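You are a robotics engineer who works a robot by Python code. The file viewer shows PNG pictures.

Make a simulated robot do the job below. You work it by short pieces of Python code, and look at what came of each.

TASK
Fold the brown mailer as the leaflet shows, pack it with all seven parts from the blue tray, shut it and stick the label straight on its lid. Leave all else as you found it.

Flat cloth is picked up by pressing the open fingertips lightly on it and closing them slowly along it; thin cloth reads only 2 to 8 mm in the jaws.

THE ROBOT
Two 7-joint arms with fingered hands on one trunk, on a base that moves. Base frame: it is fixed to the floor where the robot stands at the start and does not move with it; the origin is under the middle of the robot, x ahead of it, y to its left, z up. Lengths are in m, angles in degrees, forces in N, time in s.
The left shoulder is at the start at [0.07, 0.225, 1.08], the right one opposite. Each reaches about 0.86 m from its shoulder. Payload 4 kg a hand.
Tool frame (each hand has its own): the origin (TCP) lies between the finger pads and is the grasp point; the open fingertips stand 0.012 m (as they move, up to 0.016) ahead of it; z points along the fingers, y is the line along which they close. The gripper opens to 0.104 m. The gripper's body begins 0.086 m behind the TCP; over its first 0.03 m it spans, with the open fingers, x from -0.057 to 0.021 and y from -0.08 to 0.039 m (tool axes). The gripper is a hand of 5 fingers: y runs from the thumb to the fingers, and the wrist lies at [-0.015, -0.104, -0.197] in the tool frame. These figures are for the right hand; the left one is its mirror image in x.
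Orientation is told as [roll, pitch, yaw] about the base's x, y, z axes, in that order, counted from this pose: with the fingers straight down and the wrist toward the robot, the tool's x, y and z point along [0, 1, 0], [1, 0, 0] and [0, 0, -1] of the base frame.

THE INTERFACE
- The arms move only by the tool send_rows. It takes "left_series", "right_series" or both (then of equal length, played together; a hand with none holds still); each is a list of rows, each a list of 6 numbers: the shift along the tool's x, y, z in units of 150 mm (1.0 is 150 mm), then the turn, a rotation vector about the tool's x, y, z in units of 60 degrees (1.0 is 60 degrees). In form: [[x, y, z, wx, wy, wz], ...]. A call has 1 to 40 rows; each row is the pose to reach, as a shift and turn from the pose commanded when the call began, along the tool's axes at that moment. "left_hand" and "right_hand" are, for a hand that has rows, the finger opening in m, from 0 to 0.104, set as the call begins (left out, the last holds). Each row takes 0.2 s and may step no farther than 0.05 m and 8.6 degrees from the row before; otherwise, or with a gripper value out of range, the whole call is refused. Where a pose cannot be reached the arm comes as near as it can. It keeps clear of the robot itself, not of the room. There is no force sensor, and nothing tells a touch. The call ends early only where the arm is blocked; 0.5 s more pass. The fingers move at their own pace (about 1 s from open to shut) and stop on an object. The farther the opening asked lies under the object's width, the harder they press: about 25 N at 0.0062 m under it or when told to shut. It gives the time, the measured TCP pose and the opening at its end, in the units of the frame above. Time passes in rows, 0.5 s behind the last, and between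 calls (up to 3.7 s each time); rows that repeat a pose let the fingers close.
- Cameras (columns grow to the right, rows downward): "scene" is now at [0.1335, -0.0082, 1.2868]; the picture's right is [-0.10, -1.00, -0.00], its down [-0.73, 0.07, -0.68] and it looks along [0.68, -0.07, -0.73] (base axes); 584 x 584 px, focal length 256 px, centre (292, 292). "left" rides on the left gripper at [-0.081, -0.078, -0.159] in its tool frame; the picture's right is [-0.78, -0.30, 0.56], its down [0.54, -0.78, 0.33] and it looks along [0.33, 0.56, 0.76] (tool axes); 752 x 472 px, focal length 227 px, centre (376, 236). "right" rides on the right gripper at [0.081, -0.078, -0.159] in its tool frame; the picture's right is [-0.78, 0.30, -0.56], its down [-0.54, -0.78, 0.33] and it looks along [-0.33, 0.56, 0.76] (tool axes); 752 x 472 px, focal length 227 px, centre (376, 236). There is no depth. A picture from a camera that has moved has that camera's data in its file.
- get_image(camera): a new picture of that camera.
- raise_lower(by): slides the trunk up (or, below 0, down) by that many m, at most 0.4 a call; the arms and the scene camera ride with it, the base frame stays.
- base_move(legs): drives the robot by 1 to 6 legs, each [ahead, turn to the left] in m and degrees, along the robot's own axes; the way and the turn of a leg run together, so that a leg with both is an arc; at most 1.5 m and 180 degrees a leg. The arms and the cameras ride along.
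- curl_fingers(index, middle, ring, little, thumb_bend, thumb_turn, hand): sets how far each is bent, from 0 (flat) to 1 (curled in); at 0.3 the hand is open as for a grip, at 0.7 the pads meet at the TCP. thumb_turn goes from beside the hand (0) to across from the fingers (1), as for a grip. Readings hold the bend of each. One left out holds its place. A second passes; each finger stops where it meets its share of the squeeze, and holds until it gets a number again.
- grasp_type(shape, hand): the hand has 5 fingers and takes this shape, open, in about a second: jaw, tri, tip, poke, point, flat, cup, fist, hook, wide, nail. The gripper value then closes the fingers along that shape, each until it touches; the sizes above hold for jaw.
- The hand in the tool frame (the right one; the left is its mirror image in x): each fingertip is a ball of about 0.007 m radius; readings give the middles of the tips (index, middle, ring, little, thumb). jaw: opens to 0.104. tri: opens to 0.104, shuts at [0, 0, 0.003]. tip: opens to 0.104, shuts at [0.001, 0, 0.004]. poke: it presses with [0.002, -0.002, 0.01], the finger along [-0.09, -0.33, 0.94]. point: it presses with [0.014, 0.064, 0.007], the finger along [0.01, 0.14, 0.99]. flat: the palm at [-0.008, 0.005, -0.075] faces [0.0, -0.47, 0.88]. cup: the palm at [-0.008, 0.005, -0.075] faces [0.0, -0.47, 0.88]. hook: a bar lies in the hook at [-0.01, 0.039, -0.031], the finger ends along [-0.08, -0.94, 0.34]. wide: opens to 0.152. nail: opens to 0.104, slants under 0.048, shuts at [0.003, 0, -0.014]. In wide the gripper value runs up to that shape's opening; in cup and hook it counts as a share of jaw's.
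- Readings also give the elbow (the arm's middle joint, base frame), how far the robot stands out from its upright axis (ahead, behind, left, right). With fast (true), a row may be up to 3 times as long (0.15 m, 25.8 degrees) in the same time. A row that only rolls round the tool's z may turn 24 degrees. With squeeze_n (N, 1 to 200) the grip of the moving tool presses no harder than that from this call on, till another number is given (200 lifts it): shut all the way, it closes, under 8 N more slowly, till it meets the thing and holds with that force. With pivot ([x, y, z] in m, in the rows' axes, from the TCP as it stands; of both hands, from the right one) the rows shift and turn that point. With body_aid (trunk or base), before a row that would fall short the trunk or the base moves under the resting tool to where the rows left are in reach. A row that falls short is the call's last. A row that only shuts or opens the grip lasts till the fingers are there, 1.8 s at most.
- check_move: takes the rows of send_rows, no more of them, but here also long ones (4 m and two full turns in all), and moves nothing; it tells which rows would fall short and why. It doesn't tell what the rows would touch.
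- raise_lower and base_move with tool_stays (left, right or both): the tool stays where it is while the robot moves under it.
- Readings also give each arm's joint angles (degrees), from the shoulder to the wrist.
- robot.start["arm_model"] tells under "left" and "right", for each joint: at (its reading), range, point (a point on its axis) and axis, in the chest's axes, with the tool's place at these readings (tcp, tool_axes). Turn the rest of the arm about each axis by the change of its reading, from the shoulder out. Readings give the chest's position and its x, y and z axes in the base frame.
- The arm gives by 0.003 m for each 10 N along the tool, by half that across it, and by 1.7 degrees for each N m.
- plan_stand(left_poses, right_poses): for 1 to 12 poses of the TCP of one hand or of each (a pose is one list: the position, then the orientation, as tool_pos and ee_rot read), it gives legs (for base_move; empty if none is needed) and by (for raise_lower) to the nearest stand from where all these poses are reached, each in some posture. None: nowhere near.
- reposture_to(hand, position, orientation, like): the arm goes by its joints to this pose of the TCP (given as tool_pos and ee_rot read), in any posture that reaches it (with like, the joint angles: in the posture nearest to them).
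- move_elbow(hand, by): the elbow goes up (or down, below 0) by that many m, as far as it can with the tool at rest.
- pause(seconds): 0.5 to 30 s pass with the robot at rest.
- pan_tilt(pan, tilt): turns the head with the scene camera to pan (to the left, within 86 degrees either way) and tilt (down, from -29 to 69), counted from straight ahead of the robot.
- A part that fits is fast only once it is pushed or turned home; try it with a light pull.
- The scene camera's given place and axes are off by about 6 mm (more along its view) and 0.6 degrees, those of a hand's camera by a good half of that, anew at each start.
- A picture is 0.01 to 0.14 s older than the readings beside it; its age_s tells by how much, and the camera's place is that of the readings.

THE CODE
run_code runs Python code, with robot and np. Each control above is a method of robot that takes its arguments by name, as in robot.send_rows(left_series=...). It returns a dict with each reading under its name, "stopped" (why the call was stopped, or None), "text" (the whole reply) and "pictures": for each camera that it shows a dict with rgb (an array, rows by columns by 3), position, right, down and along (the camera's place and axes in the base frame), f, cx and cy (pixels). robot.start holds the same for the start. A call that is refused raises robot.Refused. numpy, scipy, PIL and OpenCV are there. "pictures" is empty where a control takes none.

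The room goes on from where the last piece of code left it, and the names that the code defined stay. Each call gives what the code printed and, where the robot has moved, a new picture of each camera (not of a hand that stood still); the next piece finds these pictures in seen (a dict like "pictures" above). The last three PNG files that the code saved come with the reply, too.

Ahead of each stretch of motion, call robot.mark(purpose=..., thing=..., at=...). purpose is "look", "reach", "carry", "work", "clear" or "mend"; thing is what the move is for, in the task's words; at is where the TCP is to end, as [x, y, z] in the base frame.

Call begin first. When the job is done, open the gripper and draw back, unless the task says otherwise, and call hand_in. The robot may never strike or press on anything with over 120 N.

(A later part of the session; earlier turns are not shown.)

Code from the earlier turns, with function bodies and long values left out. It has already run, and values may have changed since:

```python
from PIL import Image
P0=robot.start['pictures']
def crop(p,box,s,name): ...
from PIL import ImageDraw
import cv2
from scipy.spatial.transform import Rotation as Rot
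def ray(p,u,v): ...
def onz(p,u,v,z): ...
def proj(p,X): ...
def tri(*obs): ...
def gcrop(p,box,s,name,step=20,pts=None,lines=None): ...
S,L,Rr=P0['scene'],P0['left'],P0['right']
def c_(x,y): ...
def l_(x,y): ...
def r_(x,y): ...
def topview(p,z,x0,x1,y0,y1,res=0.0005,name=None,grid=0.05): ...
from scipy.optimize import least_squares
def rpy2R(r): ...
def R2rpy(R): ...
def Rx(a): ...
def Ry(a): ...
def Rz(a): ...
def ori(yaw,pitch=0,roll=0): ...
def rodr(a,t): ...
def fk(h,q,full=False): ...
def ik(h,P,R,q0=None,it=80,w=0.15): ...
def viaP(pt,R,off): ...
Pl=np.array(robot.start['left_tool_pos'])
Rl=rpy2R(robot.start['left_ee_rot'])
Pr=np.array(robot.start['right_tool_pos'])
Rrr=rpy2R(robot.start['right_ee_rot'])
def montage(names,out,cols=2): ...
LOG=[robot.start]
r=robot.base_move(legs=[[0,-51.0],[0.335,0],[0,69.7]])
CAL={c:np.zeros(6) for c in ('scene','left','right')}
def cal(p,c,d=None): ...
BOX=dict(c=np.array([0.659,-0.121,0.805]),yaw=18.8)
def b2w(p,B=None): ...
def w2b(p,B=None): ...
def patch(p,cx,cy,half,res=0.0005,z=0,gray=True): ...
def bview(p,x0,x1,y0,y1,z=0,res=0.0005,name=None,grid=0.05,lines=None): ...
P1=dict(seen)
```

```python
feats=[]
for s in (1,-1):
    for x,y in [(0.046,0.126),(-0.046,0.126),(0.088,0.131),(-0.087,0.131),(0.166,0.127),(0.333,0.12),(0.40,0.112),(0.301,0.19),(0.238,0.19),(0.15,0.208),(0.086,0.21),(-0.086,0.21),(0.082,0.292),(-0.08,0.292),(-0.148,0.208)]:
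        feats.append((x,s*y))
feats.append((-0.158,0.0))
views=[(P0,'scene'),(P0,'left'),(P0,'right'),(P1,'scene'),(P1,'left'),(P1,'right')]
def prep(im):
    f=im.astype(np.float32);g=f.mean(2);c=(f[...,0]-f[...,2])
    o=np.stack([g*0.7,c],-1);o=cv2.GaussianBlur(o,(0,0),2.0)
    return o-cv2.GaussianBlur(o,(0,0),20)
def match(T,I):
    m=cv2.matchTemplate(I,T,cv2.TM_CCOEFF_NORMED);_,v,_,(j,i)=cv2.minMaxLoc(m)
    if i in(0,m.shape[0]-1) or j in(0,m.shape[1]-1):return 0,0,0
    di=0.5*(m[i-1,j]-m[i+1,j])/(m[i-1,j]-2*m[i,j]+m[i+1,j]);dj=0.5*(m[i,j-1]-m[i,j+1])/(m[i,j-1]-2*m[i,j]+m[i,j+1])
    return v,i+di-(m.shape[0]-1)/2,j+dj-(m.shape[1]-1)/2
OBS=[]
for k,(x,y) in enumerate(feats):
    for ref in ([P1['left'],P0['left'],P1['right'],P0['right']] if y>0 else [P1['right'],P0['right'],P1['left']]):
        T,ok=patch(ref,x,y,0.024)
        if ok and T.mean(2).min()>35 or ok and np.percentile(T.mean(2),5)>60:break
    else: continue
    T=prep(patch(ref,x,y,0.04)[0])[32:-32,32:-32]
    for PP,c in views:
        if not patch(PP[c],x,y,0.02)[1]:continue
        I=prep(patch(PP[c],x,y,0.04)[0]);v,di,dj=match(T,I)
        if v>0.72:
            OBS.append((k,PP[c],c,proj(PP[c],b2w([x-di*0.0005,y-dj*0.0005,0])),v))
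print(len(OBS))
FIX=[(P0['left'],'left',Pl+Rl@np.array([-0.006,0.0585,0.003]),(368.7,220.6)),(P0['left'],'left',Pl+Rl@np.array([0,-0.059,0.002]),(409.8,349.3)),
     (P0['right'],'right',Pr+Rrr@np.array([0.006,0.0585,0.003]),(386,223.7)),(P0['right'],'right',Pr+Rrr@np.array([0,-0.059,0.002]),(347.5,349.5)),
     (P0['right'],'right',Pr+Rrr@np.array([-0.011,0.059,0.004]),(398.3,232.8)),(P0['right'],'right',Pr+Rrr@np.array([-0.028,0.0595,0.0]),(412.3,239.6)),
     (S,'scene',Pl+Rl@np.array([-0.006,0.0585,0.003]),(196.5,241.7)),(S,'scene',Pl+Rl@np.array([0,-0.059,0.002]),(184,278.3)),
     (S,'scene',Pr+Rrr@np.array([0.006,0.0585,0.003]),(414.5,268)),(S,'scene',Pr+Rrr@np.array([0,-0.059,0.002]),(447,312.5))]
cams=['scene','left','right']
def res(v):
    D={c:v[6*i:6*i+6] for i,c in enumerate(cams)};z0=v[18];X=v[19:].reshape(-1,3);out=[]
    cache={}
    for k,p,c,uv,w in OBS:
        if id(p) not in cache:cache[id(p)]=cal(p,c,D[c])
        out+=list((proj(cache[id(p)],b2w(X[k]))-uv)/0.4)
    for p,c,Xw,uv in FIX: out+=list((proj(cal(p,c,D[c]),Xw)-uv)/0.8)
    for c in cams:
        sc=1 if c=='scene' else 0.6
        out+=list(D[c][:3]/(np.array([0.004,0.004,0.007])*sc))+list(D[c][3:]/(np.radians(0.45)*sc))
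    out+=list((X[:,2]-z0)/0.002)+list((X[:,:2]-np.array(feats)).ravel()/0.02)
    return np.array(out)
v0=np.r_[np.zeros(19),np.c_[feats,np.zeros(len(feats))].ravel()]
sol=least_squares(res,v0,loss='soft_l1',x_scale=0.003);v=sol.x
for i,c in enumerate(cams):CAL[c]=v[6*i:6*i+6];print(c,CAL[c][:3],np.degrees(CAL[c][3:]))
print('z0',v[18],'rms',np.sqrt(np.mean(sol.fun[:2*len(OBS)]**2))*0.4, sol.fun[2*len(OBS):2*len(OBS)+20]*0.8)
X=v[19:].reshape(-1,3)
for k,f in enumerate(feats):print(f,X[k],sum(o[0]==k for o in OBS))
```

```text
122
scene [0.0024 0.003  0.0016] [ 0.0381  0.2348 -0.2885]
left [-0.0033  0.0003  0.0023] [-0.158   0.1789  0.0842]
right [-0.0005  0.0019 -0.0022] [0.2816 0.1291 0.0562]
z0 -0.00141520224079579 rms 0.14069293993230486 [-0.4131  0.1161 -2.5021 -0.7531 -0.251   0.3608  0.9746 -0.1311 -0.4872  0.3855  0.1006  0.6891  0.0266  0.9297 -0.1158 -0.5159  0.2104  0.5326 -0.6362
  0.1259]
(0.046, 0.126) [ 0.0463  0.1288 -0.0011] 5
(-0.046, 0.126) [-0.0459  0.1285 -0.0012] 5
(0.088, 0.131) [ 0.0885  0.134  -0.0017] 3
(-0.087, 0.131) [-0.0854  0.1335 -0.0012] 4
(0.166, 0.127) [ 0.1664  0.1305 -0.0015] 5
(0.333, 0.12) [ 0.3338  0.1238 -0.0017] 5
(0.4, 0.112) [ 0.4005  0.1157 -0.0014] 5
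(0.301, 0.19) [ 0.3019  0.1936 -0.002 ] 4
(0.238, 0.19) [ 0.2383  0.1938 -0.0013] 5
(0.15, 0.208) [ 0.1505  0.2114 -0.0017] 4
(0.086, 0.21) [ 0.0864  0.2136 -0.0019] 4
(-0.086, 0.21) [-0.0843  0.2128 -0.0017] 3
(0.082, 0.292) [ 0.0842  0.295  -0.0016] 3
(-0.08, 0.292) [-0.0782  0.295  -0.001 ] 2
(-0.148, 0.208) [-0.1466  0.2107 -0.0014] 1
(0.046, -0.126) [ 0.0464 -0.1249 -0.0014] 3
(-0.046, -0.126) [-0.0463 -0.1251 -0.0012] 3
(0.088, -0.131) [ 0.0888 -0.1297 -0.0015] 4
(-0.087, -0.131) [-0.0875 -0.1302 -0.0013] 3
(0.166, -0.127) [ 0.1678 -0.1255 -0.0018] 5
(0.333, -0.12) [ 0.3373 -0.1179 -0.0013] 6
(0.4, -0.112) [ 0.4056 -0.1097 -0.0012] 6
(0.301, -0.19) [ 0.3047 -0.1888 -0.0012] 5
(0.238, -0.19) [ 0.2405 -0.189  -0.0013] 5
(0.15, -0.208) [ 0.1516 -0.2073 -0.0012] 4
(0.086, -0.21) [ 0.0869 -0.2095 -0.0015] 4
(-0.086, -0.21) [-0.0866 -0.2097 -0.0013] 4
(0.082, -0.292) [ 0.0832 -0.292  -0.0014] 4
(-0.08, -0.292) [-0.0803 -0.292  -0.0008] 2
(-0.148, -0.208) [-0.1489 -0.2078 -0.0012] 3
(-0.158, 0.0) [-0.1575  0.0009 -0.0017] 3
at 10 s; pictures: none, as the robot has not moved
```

```python
BOX['c']=b2w([0,0.0018,0]);BOX['c'][2]=0.801
T_=0.0025
PAN={'floor':(None,None,None,[(-.0865,-.132),(.0865,-.132),(.0865,.132),(-.0865,.132)]),
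 'front':('floor',(-.0865,0),(-1,0),[(-.0865,-.13),(-.0865,.13),(-.163,.13),(-.163,-.13)]),
 'back':('floor',(.0865,0),(1,0),[(.0865,-.13),(.165,-.13),(.165,.13),(.0865,.13)]),
 'lid':('back',(.165,0),(1,0),[(.165,-.121),(.334,-.121),(.334,.121),(.165,.121)]),
 'tuck':('lid',(.334,0),(1,0),[(.334,-.117),(.39,-.117),(.401,-.112),(.406,-.1),(.406,.1),(.401,.112),(.39,.117),(.334,.117)])}
for n,s in (('L',1),('R',-1)):
    m=lambda Q:[(x,s*y) for x,y in Q]
    PAN['earF'+n]=('front',(0,s*.13),(0,s),m([(-.0895,.13),(-.0895,.211),(-.146,.211),(-.157,.188),(-.161,.13)]))
    PAN['earB'+n]=('back',(0,s*.13),(0,s),m([(.0905,.13),(.0905,.211),(.147,.211),(.159,.188),(.162,.13)]))
    PAN['dust'+n]=('lid',(0,s*.121),(0,s),m([(.168,.121),(.172,.138),(.186,.156),(.21,.175),(.239,.191),(.303,.191),(.327,.121)]))
    PAN['side'+n]=('floor',(0,s*.132),(0,s),m([(-.0865,.132),(.088,.132),(.088,.211),(-.0865,.211)]))
    PAN['strip'+n]=('side'+n,(0,s*.211),(0,s),m([(-.083,.211),(.084,.211),(.084,.217),(-.083,.217)]))
    PAN['inner'+n]=('strip'+n,(0,s*.217),(0,s),m([(-.083,.217),(.084,.217),(.081,.293),(-.079,.293)]))
ANG={k:0. for k in PAN}
def panT(k,A):
    par,p,n,_=PAN[k]
    if par is None:return np.eye(3),np.array([0,0,T_/2])
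    Rp,tp=panT(par,A);p=np.array([*p,0.]);ax=np.cross([*n,0.],[0,0,1.])
    Rk=rodr(ax,np.radians(A[k]));return Rp@Rk,tp+Rp@(p-Rk@p)
def ppt(k,xy,A=None,off=0):
    A={**ANG,**(A or {})};Rk,t=panT(k,A);return Rk@np.array([xy[0],xy[1],off])+t
def polys(A=None):
    A={**ANG,**(A or {})};o={}
    for k in PAN:
        Rk,t=panT(k,A);Q=np.c_[np.array(PAN[k][3]),np.zeros(len(PAN[k][3]))];o[k]=Q@Rk.T+t
    return o
def wire(A=None,only=None,B=None):
    return [b2w(np.vstack([Q,Q[:1]]),B) for k,Q in polys(A).items() if only is None or k in only]
def pdist(k,A,pts):
    Rk,t=panT(k,A);q=(pts-t)@Rk;Q=np.array(PAN[k][3]);a=Q;b=np.roll(Q,-1,0);e=b-a
    w=q[:,None,:2]-a;u=np.clip((w*e).sum(-1)/(e*e).sum(-1),0,1);d2=((w-u[...,None]*e)**2).sum(-1).min(1)
    cr=e[:,0]*w[...,1]-e[:,1]*w[...,0];ins=(cr>=0).all(1)|(cr<=0).all(1)
    return np.sqrt(np.where(ins,0,d2)+q[:,2]**2)-T_/2
def C(c): return cal(seen[c],c)
Lc,Sc,Rc=cal(L,'left'),cal(S,'scene'),cal(Rr,'right')
for n,a,b in [('itip',(Lc,368.7,220.6),(Sc,196.5,241.5)),('dip',(Lc,364,216),(Sc,195,237)),('pip',(Lc,351,213),(Sc,192,232)),('mcp',(Lc,315,205),(Sc,185,221)),('ttip',(Lc,410,349.3),(Sc,184,278)),('nail',(Lc,410,360),(Sc,183.5,281)),('tip_j',(Lc,392,338),(Sc,182,267.5)),('tmcp',(Lc,362,320),(Sc,180,251)),('tbase',(Lc,305,278),(Sc,177,229))]:
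    X,e=tri(a,b);o,d=ray(*a);o=Rl.T@(o-Pl);d=Rl.T@d;x0=-0.008 if n[0]!='t' and n!='nail' else 0
    print(n,Rl.T@(X-Pl),e,o+d*(x0-o[0])/d[0])
gcrop(cal(P1['left'],'left'),(380,60,752,472),3,'a.png',lines=wire())
```

```text
itip [-0.0093  0.0521 -0.0044] [0.0004, 0.0004] [-0.008   0.0554 -0.0005]
dip [-0.012   0.047  -0.0195] [0.0016, 0.0016] [-0.008   0.0579 -0.0069]
pip [-0.0089  0.0458 -0.0333] [0.001, 0.001] [-0.008   0.049  -0.0295]
mcp [-0.0025  0.0409 -0.0649] [0.0011, 0.0011] [-0.008   0.0316 -0.0732]
ttip [-0.0011 -0.0601  0.0018] [0.0006, 0.0006] [ 0.     -0.0597  0.0057]
nail [ 0.0008 -0.066   0.0036] [0.0009, 0.0009] [ 0.     -0.0663  0.    ]
tip_j [-0.0018 -0.0523 -0.0188] [0.0005, 0.0005] [ 0.     -0.0516 -0.0146]
tmcp [-0.006  -0.0437 -0.0519] [0.0, 0.0] [ 0.     -0.0408 -0.0431]
tbase [-0.008  -0.0267 -0.0893] [0.001, 0.001] [ 0.     -0.0209 -0.0829]
at 10 s; pictures: a.png
```

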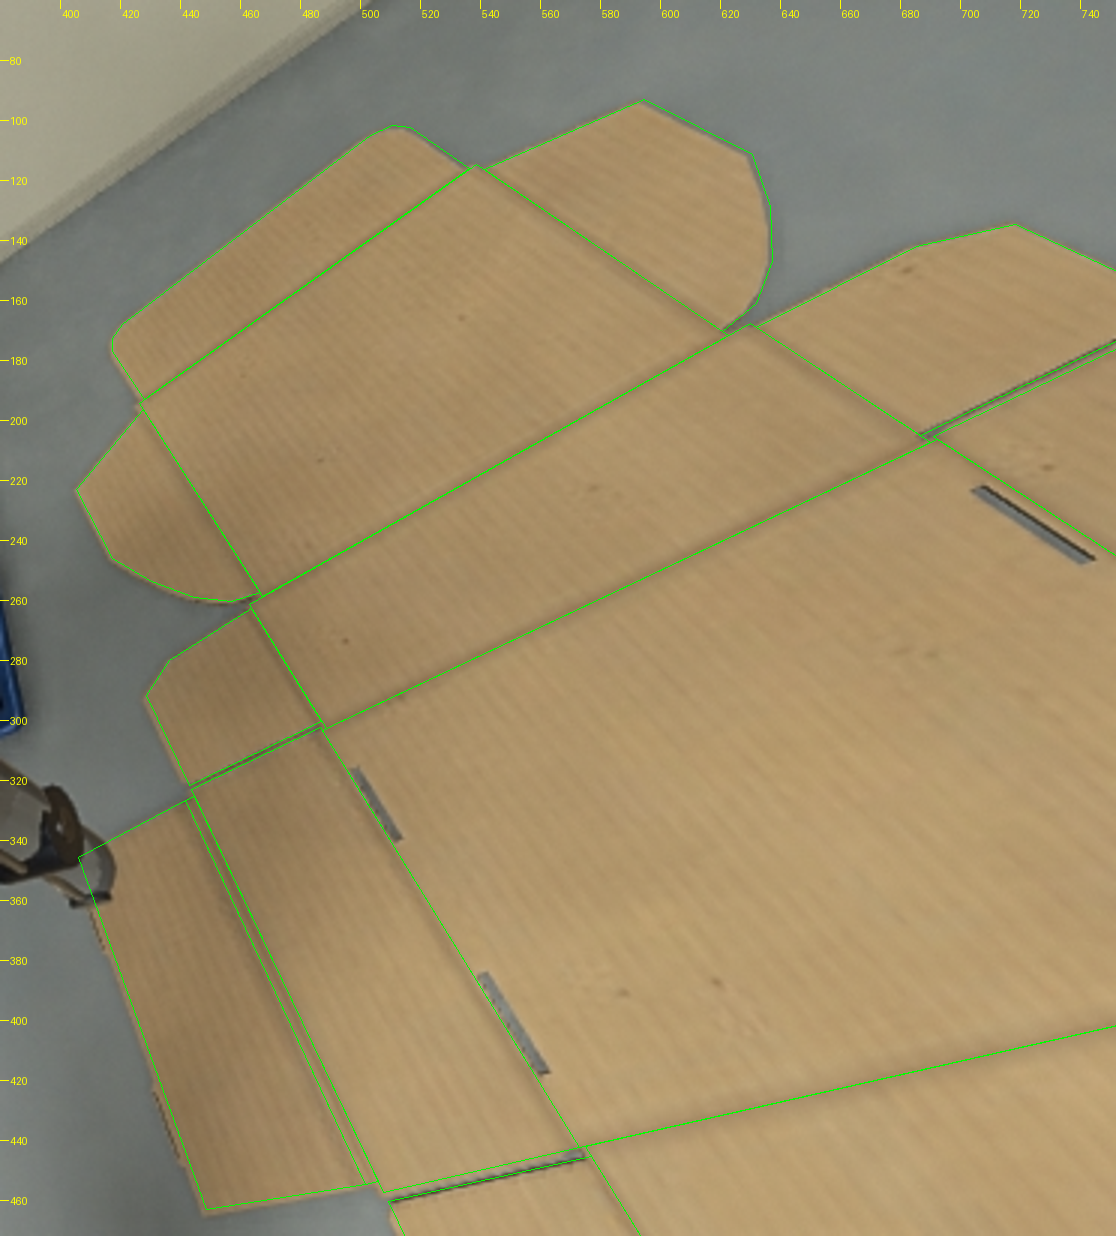

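```python
from scipy.spatial.transform import Slerp
ST=dict(r);CMD={}
def meas(h): return np.array(ST[h+'_tool_pos']),rpy2R(ST[h+'_ee_rot'])
def sync(*hs):
    for h in hs or ('left','right'): CMD[h]=meas(h)
sync()
def W(P,R,B=None):
    B=B or BOX;return b2w(P,B),Rz(B['yaw'])@R
def Wp(pt,R,off): return W(np.array(pt,float)-R@np.array(off),R)
def bpose(h,cmd=False):
    P,R=CMD[h] if cmd else meas(h);return w2b(P),Rz(-BOX['yaw'])@R
def tips(h):
    P,R=bpose(h);return np.array(ST[h+'_fingertips'])@R.T+P
def ang(Ra,Rb): return np.degrees(np.linalg.norm(Rot.from_matrix(Ra.T@Rb).as_rotvec()))
def path(h,wps,v=0.035,w=7.0,n=None,start=None,rnd=0.0):
    K=[start or CMD[h]]+[x[:2] for x in wps]
    vs=[x[2] if len(x)>2 else v for x in wps]
    dt=[max(np.linalg.norm(b[0]-a[0])/vv,ang(a[1],b[1])/w,1e-4) for a,b,vv in zip(K,K[1:],vs)]
    t=np.r_[0,np.cumsum(dt)];N=n or max(1,int(np.ceil(t[-1]-1e-6)))
    ts=np.linspace(0,t[-1],N+1)[1:];ts[-1]=t[-1]
    sl=Slerp(t,Rot.from_matrix([k[1] for k in K]));Ps=np.array([k[0] for k in K])
    f=lambda x:np.array([np.interp(x,t,Ps[:,i]) for i in range(3)])
    out=[]
    for x in ts:
        a=min(rnd,x,t[-1]-x)
        out.append((np.mean([f(x+d) for d in np.linspace(-a,a,7)],0),sl(x).as_matrix()))
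    return out
def torows(base,poses):
    P,R=base
    return [[float(x) for x in np.r_[R.T@(p-P)/0.15,np.degrees(Rot.from_matrix(R.T@q).as_rotvec())/60]] for p,q in poses]
def report(hs=('left','right')):
    for h in hs:
        P,R=meas(h);Pb,Rb=bpose(h)
        print(h,'box',Pb,'err mm',np.round((P-CMD[h][0])@Rz(BOX['yaw'])*1000,1),'deg %.1f'%ang(R,CMD[h][1]),'gap',ST.get(h+'_finger_gap'),'q',ST[h+'_joint angles'])
def check(left=None,right=None):
    kw={}
    n=max(len(x) for x in (left,right) if x)
    for h,x in (('left',left),('right',right)):
        if x:
            x=x+[x[-1]]*(n-len(x));idx=np.unique(np.linspace(0,n-1,min(n,40)).round().astype(int))
            kw[h+'_series']=torows(CMD[h],[x[i] for i in idx])
    print('CHECK',robot.check_move(**kw)['text'])
def play(left=None,right=None,lh=None,rh=None,quiet=False,**kw):
    global ST
    S_={h:list(x) for h,x in (('left',left),('right',right)) if x}
    n=max(len(x) for x in S_.values())
    for h in S_:S_[h]+= [S_[h][-1]]*(n-len(S_[h]))
    for i in range(0,n,40):
        a=dict(kw)
        for h,g in (('left',lh),('right',rh)):
            if h in S_:
                a[h+'_series']=torows(CMD[h],S_[h][i:i+40])
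                if g is not None and i==0:a[h+'_hand']=g
        r=robot.send_rows(**a);ST={**ST,**r};LOG.append(r)
        for h in S_:CMD[h]=S_[h][i:i+40][-1]
        if r['stopped']:
            print('STOPPED',r['stopped']);print(r['text']);report(S_);sync(*S_);raise RuntimeError('stopped')
    if not quiet: print('t',r['time_s'],'rows',n);report(S_)
    return r
def act(name,**kw):
    global ST
    r=getattr(robot,name)(**kw);ST={**ST,**r};LOG.append(r)
    if r.get('stopped'):print('STOPPED',r['stopped'])
    return r
def mark(purpose,thing,P): robot.mark(purpose=purpose,thing=thing,at=[round(float(x),4) for x in P])
def pic(c):
    r=robot.get_image(camera=c);return cal(r['pictures'][c],c)
FT=np.array([0.011,0.106,-0.02])
RL=ori(-30,12);RH=ori(65,0)
pl=path('left',[Wp((-0.12,0.14,0.13),ori(-20,10),FT),Wp((-0.20,0.125,0.03),RL,FT)],rnd=2)
pr=path('right',[W((0.02,-0.05,0.05),RH)],n=len(pl))
print(len(pl));check(pl,pr)
```

```text
14
CHECK left hand would fall short: row 6, 7, 8, 9, 10, 11, 12, 13, 14 (row 6: joint 4 at its end (1 is at the shoulder); short by 0.032 m and 2.0 degrees; another posture of the arm reaches the last pose; with body_aid the robot looks for a place from which the rows are in reach)
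left fingertips at the last pose, as now bent (base frame): [[0.383, -0.074, 0.799], [0.388, -0.058, 0.798], [0.391, -0.041, 0.802], [0.387, -0.025, 0.82], [0.272, -0.046, 0.775]]
right fingertips at the last pose, as now bent (base frame): [[0.694, -0.102, 0.848], [0.711, -0.103, 0.847], [0.728, -0.105, 0.851], [0.743, -0.109, 0.87], [0.687, -0.219, 0.849]]
at 10 s; pictures: scene
```

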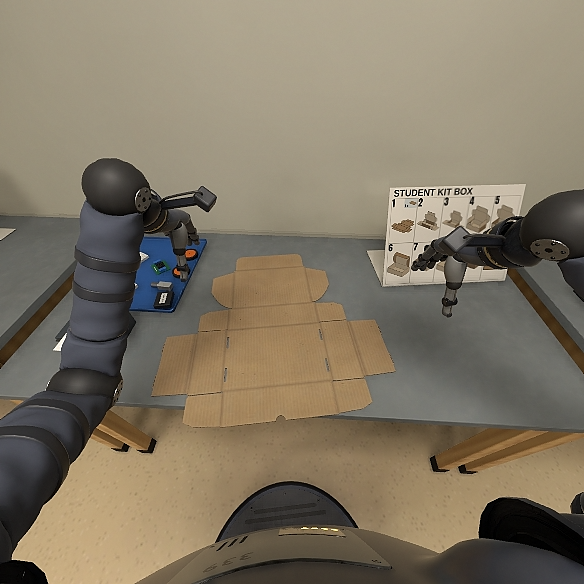

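```python
mark("reach","front wall of the mailer",Wp((-0.19,0.12,0.0),ori(-35,20),FT)[0])
r=act('grasp_type',shape='flat',hand='left');print(r['left_fingertips'],r['left_bend'])
FL=np.array(r['left_fingertips']);FT=FL[1]
RL=ori(-35,20)
pl=path('left',[Wp((0.0,0.13,0.11),ori(-25,15),FT),Wp((-0.15,0.12,0.07),RL,FT),Wp((-0.19,0.12,0.02),RL,FT)],rnd=1.5)
pr=path('right',[W((0.02,-0.05,0.05),RH)],n=len(pl))
print(len(pl),(FL-FT)@RL.T);check(pl,pr)
```

```text
[[-0.0113, 0.0921, -0.0199], [0.0107, 0.1031, -0.0161], [0.0321, 0.0955, -0.0209], [0.0541, 0.0728, -0.0322], [-0.0479, 0.053, -0.0439]] [0.02, 0.01, 0.02, 0.04, 0.33, 0.12]
14 [[-0.0222 -0.0113 -0.0002]
 [ 0.      0.      0.    ]
 [ 0.0051  0.0226  0.0019]
 [-0.0029  0.055   0.0048]
 [-0.08   -0.0155  0.009 ]]
CHECK left hand would fall short: row 9, 10, 11, 12 (row 9: joint 4 at its end (1 is at the shoulder); short by 0.024 m and 2.0 degrees; another posture of the arm reaches the last pose; with body_aid the robot looks for a place from which the rows are in reach)
left fingertips at the last pose, as now bent (base frame): [[0.422, -0.085, 0.821], [0.439, -0.067, 0.821], [0.436, -0.044, 0.823], [0.419, -0.016, 0.826], [0.367, -0.107, 0.831]]
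right fingertips at the last pose, as now bent (base frame): [[0.694, -0.102, 0.848], [0.711, -0.103, 0.847], [0.728, -0.105, 0.851], [0.743, -0.109, 0.87], [0.687, -0.219, 0.849]]
at 11 s; pictures: scene, left
```

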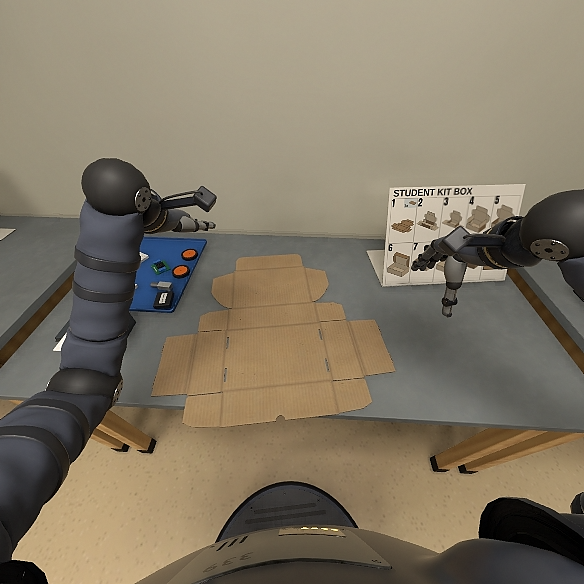

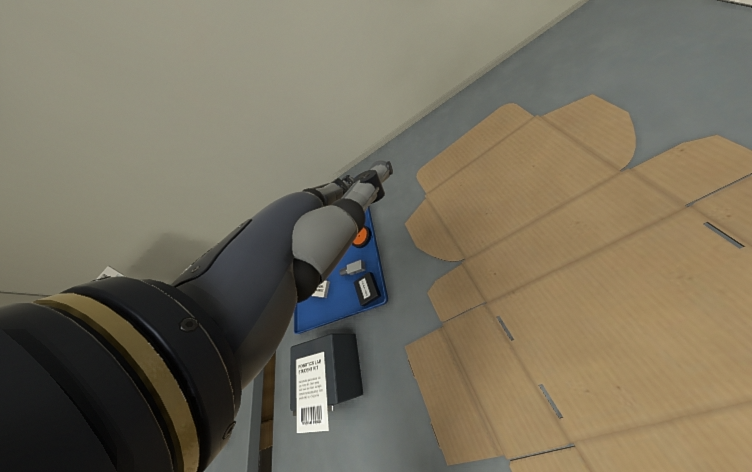

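```python
def chest():
    return np.array(ST['chest position']),np.array(ST['chest axes']).T
def wdist(h,poses):
    c,A=chest();s=1 if h=='left' else -1
    sh=c+A@np.array([0.07,s*0.225,0]);return np.array([np.linalg.norm(P+R@np.array([s*0.015,-0.104,-0.197])-sh) for P,R in poses])
RL=ori(-40,24)
pl=path('left',[Wp((0.02,0.13,0.10),ori(-30,20),FT),Wp((-0.12,0.12,0.04),RL,FT),Wp((-0.185,0.11,0.02),RL,FT)],rnd=1.5)
pr=path('right',[W((0.02,-0.05,0.05),RH)],n=len(pl))
print(wdist('left',pl),(FL-FT)@RL.T);check(pl,pr)
```

```text
[0.3733 0.3442 0.3193 0.2996 0.286  0.2793 0.2777 0.2785 0.2792 0.281  0.2858 0.2926 0.2969 0.3021] [[-0.023  -0.0094 -0.001 ]
 [ 0.      0.      0.    ]
 [ 0.0069  0.0221  0.0013]
 [ 0.0017  0.0552  0.0024]
 [-0.0814 -0.0082  0.005 ]]
CHECK every row is in reach
left fingertips at the last pose, as now bent (base frame): [[0.428, -0.091, 0.82], [0.447, -0.075, 0.821], [0.446, -0.052, 0.822], [0.431, -0.022, 0.823], [0.371, -0.109, 0.827]]
right fingertips at the last pose, as now bent (base frame): [[0.694, -0.102, 0.848], [0.711, -0.103, 0.847], [0.728, -0.105, 0.851], [0.743, -0.109, 0.87], [0.687, -0.219, 0.849]]
at 11 s; pictures: scene
```

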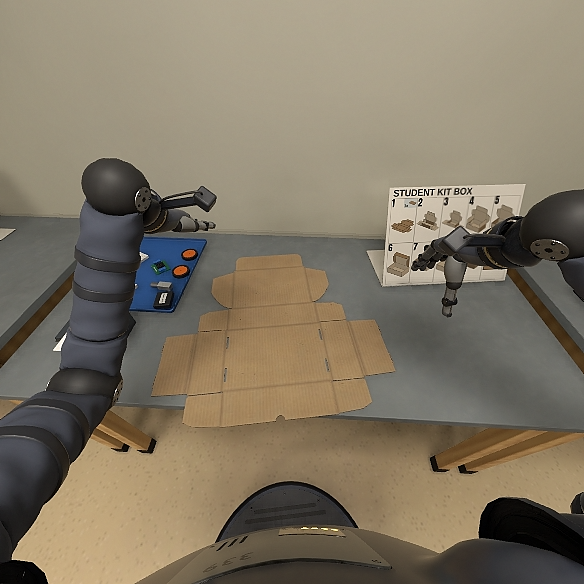

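```python
mark("reach","floor and front wall of the mailer",pl[-1][0])
play(pl,pr,rh=0.06)
print(tips('left'),tips('right'),ST['left_elbow'],ST['right_elbow'],ST['chest position'])
```

```text
t 14.2 rows 14
left box [-0.259   0.1585 -0.037 ] err mm [-0.   0.4 -0.4] deg 0.4 gap 0.0 q [-57.3, 41.7, -13.1, 130.9, 24.5, -4.4, -15.3]
right box [ 0.02   -0.0498  0.0513] err mm [-0.   0.2  1.3] deg 0.1 gap 0.06 q [39.1, 31.4, -49.9, 103.8, 58.9, -68.6, -14.4]
[[-0.2078  0.1005  0.0193]
 [-0.1845  0.1085  0.0248]
 [-0.1774  0.1319  0.0253]
 [-0.183   0.1662  0.0266]
 [-0.2605  0.1068  0.0285]] [[ 0.0304 -0.0133  0.0482]
 [ 0.0453 -0.0209  0.0476]
 [ 0.0602 -0.0264  0.0511]
 [ 0.0739 -0.0347  0.0624]
 [ 0.004  -0.0837  0.0482]] [-0.0536, 0.1132, 1.0492] [0.5818, -0.5461, 0.9814] [0.2089, -0.2639, 1.1995]
at 14 s; pictures: scene, right, left
```

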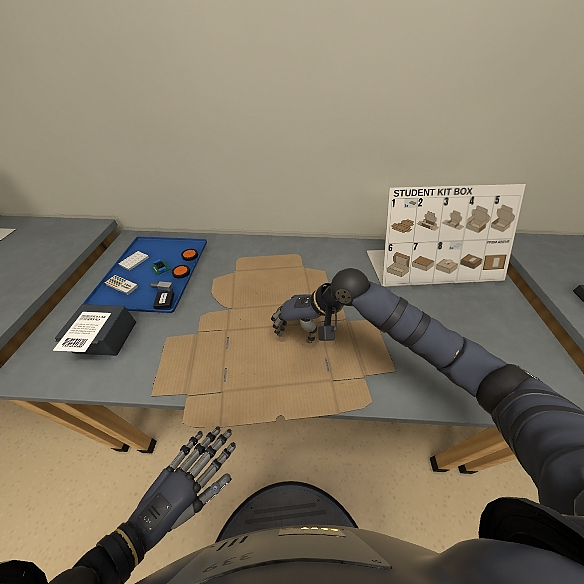

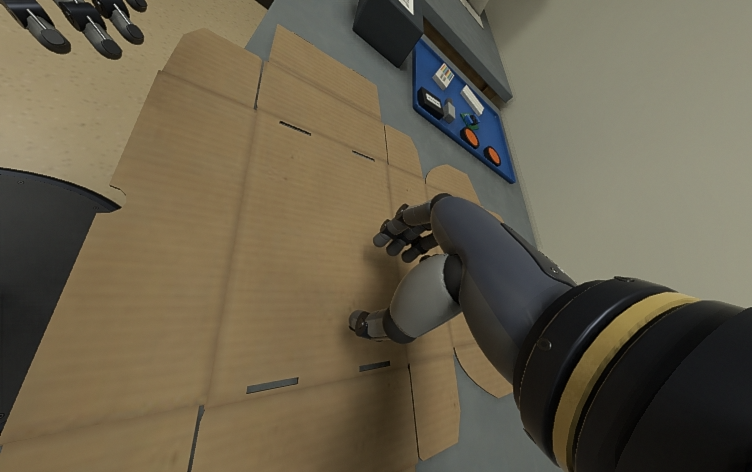

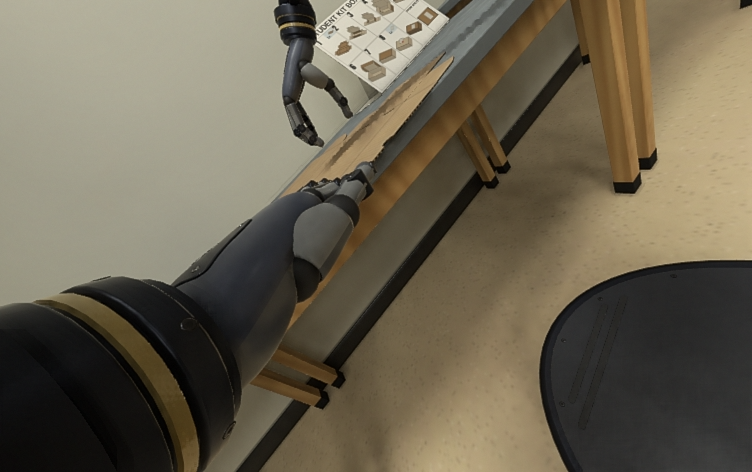

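```python
P2=dict(seen)
def avg(c,n=6):
    ps=[robot.get_image(camera=c)['pictures'][c] for _ in range(n)]
    q=dict(ps[0]);q['rgb']=np.mean([p['rgb'].astype(float) for p in ps],0).round().astype(np.uint8);return cal(q,c)
sa=avg('scene',4)
gcrop(sa,(378,178,532,292),9,'a.png',step=0)
gcrop(sa,(45,228,215,362),7,'b.png',step=10)
gcrop(C('left'),(260,0,400,160),7,'c.png',step=10,pts=b2w(tips('right')))
```

```text
at 14 s; pictures: a.png, b.png, c.png
```

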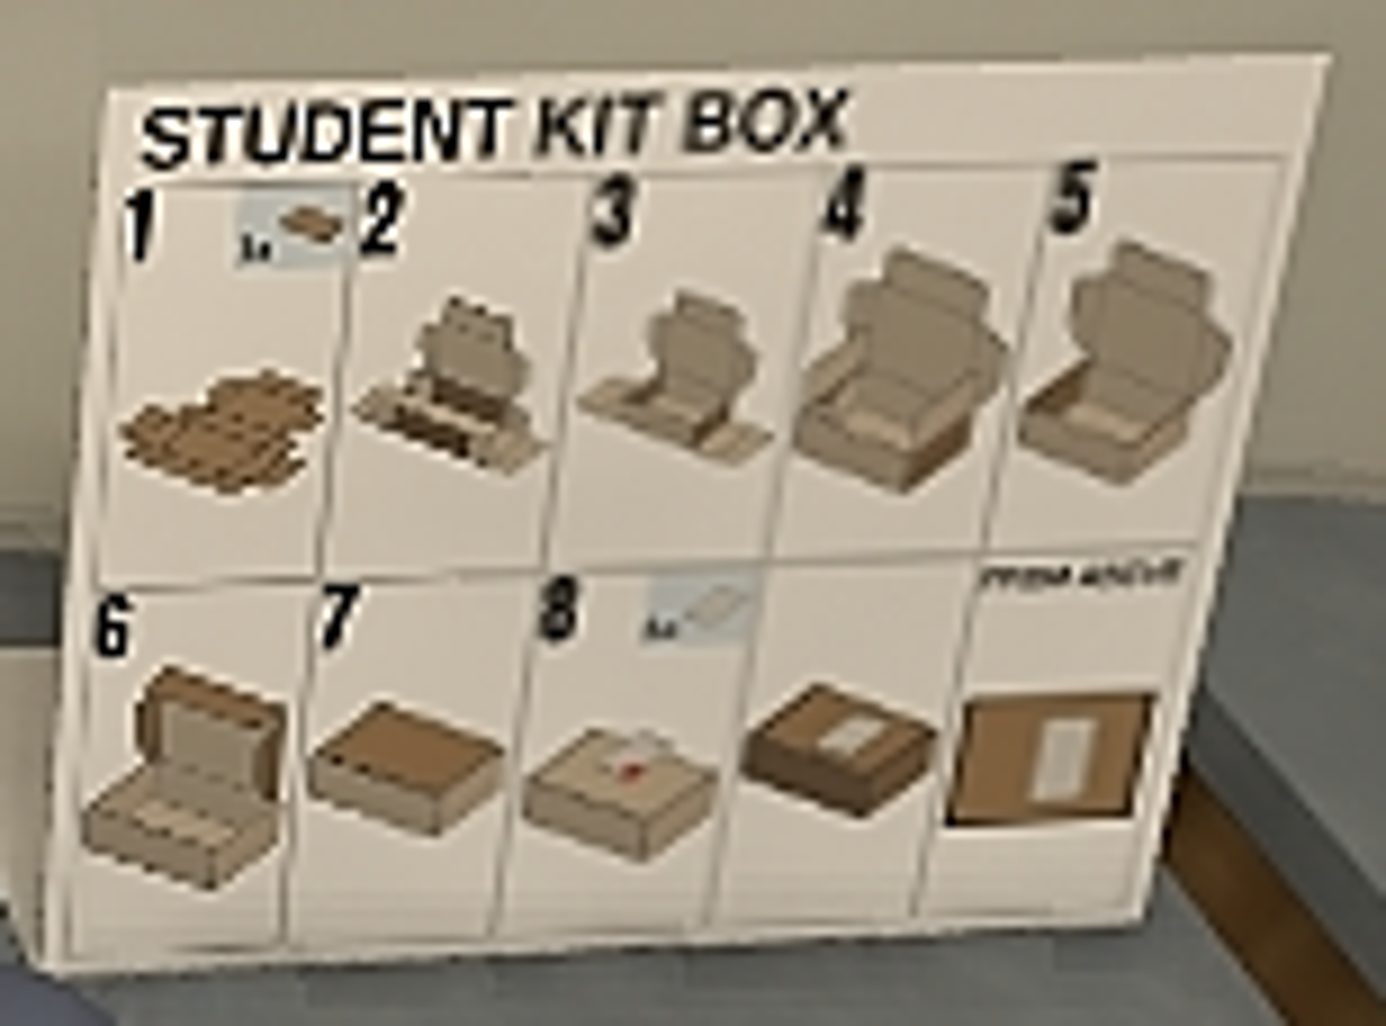

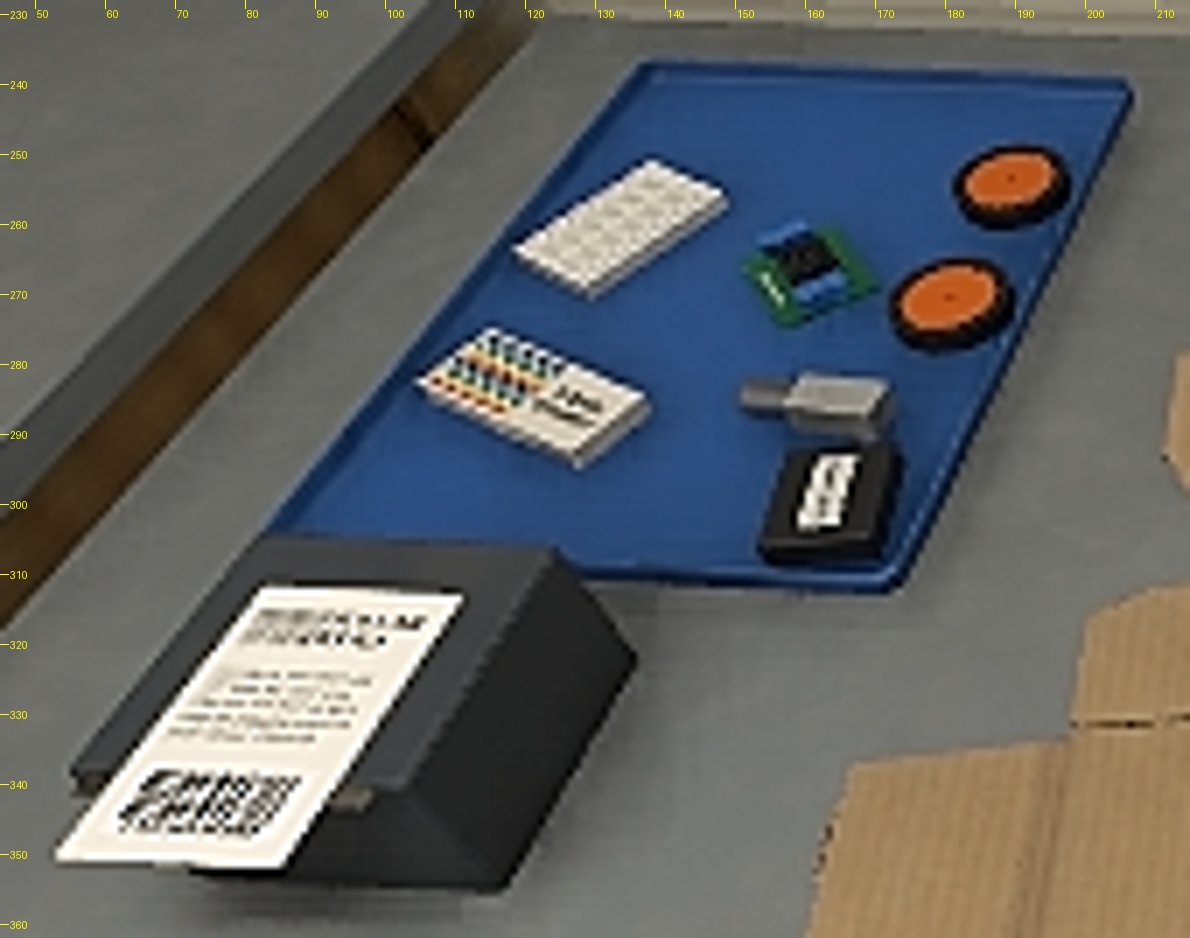

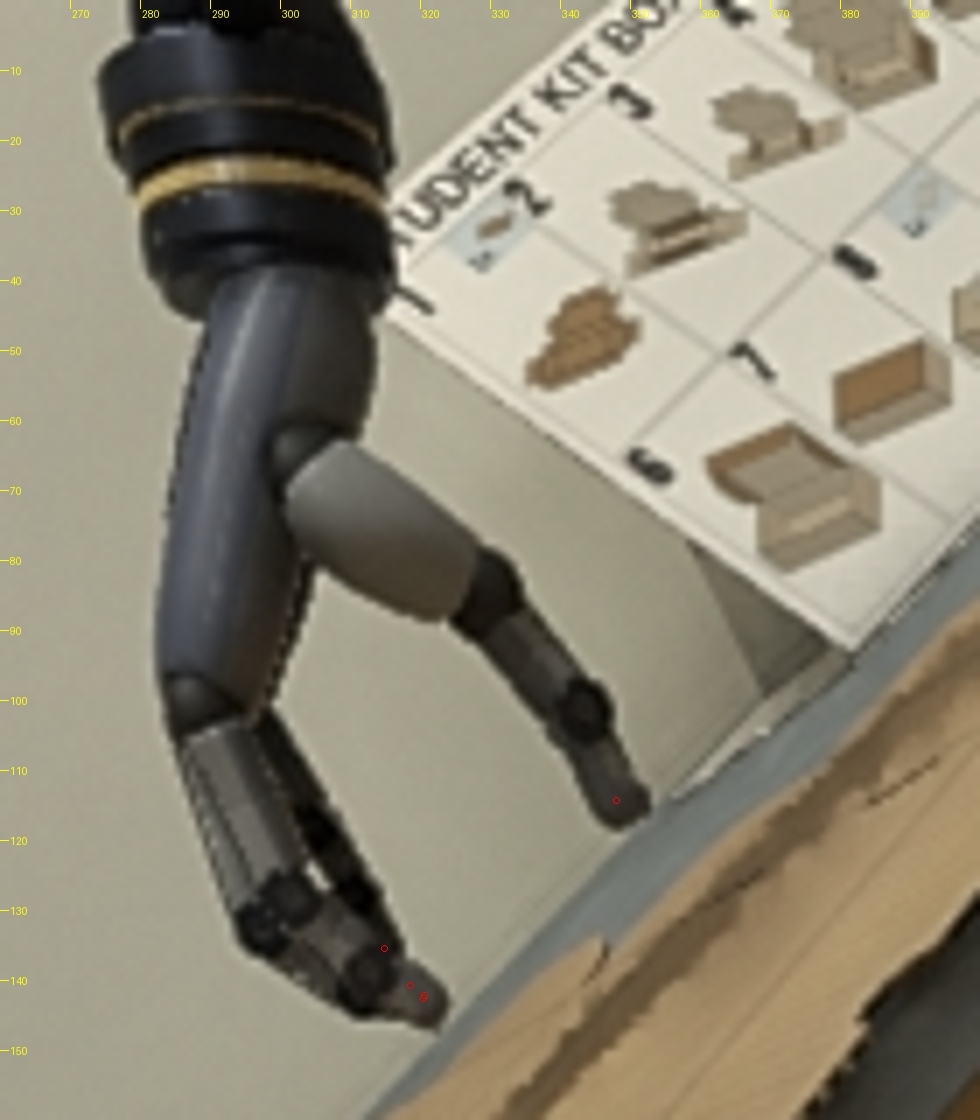

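```python
FR=FL[2]
pl=path('left',[Wp((-0.177,0.10,-0.017),RL,FR),Wp((-0.145,0.093,-0.017),RL,FR)],v=0.02,rnd=0.7)
pr=path('right',[W((0.02,-0.05,0.02),RH),W((0.02,-0.05,0.0095),RH)+(0.005,)],v=0.02,n=len(pl))
check(pl,pr)
mark("reach","front wall of the mailer",pl[-1][0])
play(pl,pr)
print(tips('left'),tips('right'),ST['right_bend'],ST['right_fingertips'])
```

```text
CHECK every row is in reach
left fingertips at the last pose, as now bent (base frame): [[0.473, -0.118, 0.782], [0.492, -0.102, 0.787], [0.491, -0.079, 0.788], [0.476, -0.048, 0.789], [0.421, -0.129, 0.792]]
right fingertips at the last pose, as now bent (base frame): [[0.692, -0.123, 0.807], [0.709, -0.125, 0.807], [0.725, -0.126, 0.811], [0.739, -0.129, 0.822], [0.69, -0.198, 0.808]]
t 15.8 rows 5
left box [-0.2266  0.1204 -0.0758] err mm [-0.6  1.4 -0.9] deg 0.3 gap 0.0 q [-43.9, 34.3, -21.7, 123.0, 22.6, -9.4, -16.7]
right box [ 0.0196 -0.0483  0.0121] err mm [-0.4  1.7  2.6] deg 0.4 gap 0.06 q [36.1, 30.9, -51.0, 100.3, 57.3, -63.9, -17.5]
[[-0.1746  0.0622 -0.0184]
 [-0.1518  0.0703 -0.0143]
 [-0.1463  0.0945 -0.0153]
 [-0.1503  0.128  -0.0125]
 [-0.2278  0.0686 -0.0103]] [[ 0.0301 -0.0118  0.0092]
 [ 0.045  -0.0194  0.0086]
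 [ 0.0598 -0.025   0.0122]
 [ 0.0735 -0.0333  0.0235]
 [ 0.0036 -0.0822  0.0088]] [0.47, 0.47, 0.47, 0.48, 0.47, 1.0] [[0.0059, 0.0375, 0.0031], [-0.0108, 0.0369, 0.0037], [-0.0266, 0.0381, 0.0002], [-0.0426, 0.0364, -0.011], [0.0002, -0.0375, 0.0031]]
at 16 s; pictures: scene, right, left
```

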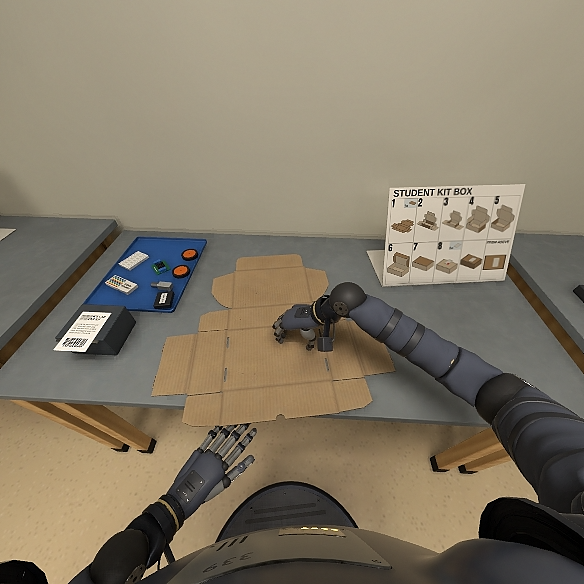

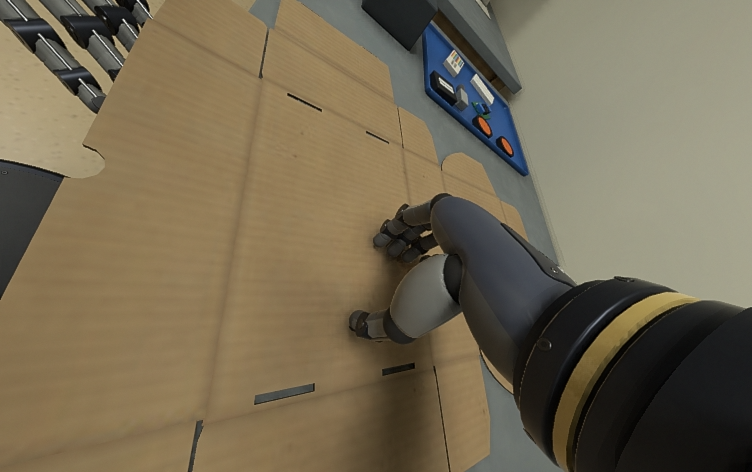

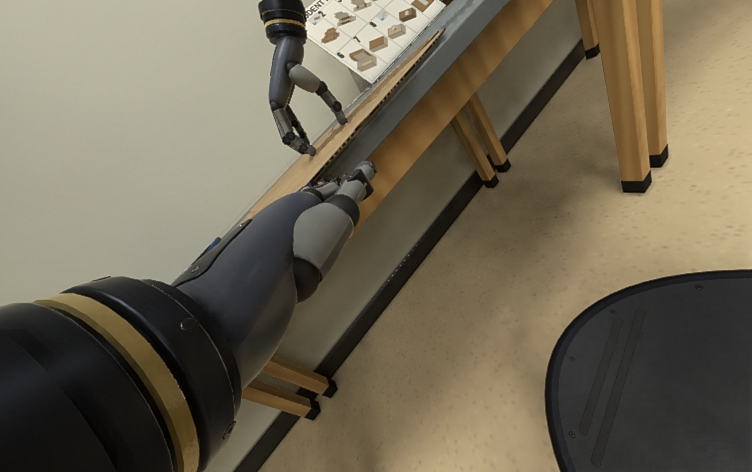

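```python
def arcF(th,r=0.058,y=0.093,d=0.0085): return ppt('front',(-0.0865-r,y),{'front':th},-d)
pl=path('left',[Wp(arcF(th),RL,FR) for th in range(0,111,10)],v=0.012)
check(pl)
mark("work","front wall of the mailer",pl[-1][0])
play(pl)
Pa={c:pic(c) for c in ('scene','right','left')};print(tips('left'))
gcrop(Pa['right'],(0,0,470,472),2,'a.png',lines=wire({'front':110}))
pl=path('left',[Wp(arcF(th),RL,FR) for th in (95,80,65)],v=0.016)
mark("clear","front wall of the mailer",pl[-1][0])
play(pl)
```

```text
CHECK every row is in reach
left fingertips at the last pose, as now bent (base frame): [[0.539, -0.095, 0.859], [0.558, -0.08, 0.863], [0.557, -0.056, 0.862], [0.542, -0.025, 0.865], [0.487, -0.106, 0.867]]
t 18.8 rows 11
left box [-0.1576  0.1203  0.0018] err mm [-2.   1.3  1.1] deg 0.2 gap 0.0 q [-34.6, 33.5, -16.1, 134.3, 27.3, -29.6, -12.9]
[[-0.107   0.0612  0.0586]
 [-0.0822  0.0711  0.0636]
 [-0.0758  0.0941  0.0658]
 [-0.082   0.1272  0.0635]
 [-0.1588  0.0686  0.0674]]
t 19.9 rows 3
left box [-0.1998  0.117  -0.0077] err mm [-0.1 -2.   0. ] deg 0.3 gap 0.0 q [-43.9, 33.5, -16.0, 135.6, 23.7, -23.0, -14.8]
at 20 s; pictures: scene, left, a.png
```

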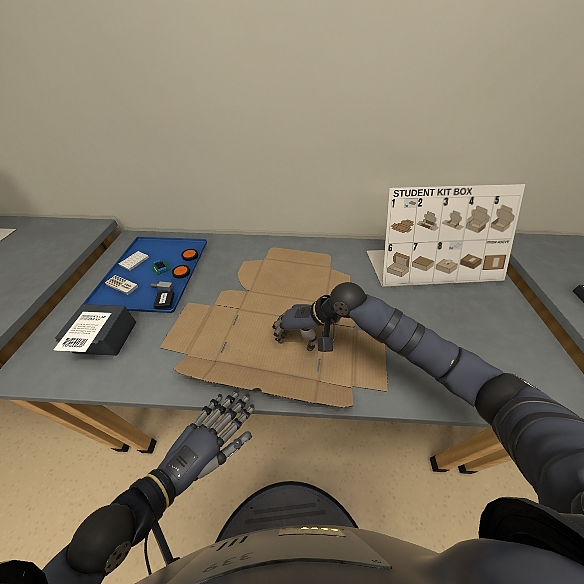

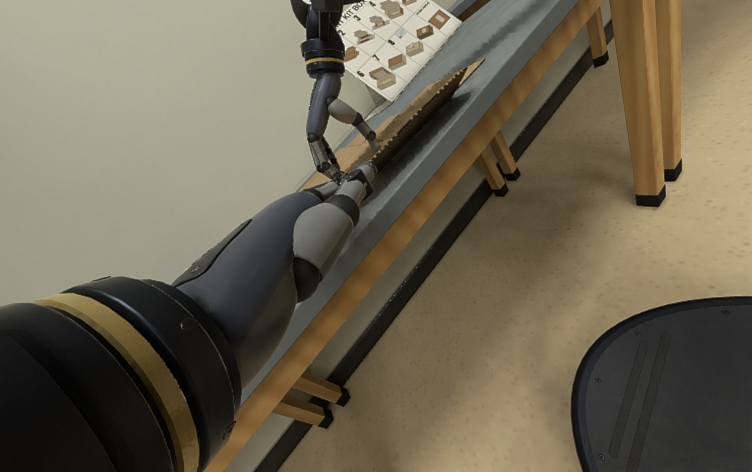

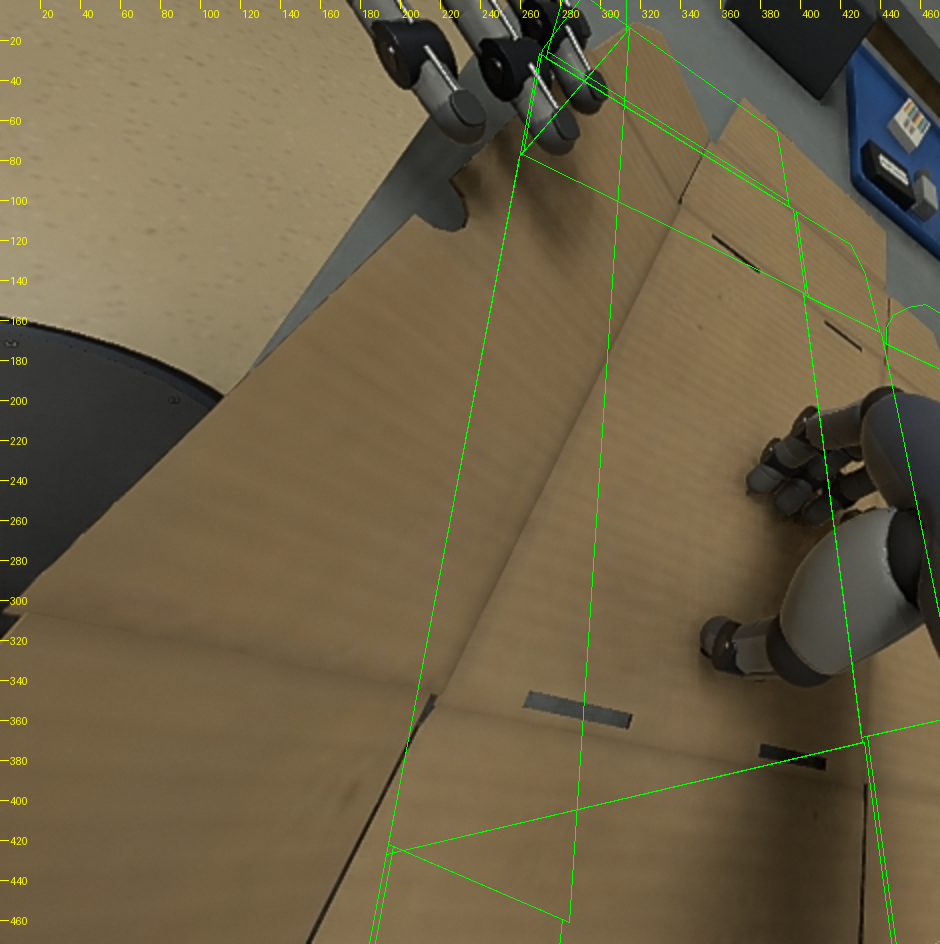

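```python
pr_=pic('right');ps=pic('scene')
gcrop(ps,(150,235,410,420),5,'a.png',step=10)
gcrop(pr_,(0,0,500,472),2.5,'b.png',step=20)
print(ST['right_tool_pos'],ST['right_fingertips'],ST['right_bend'])
```

```text
[0.6927, -0.1588, 0.8131] [[0.0059, 0.0375, 0.0031], [-0.0105, 0.0372, 0.0042], [-0.0266, 0.0381, 0.0002], [-0.0421, 0.0358, -0.0115], [0.0009, -0.041, 0.0035]] [0.47, 0.47, 0.47, 0.48, 0.46, 0.99]
at 20 s; pictures: a.png, b.png
```

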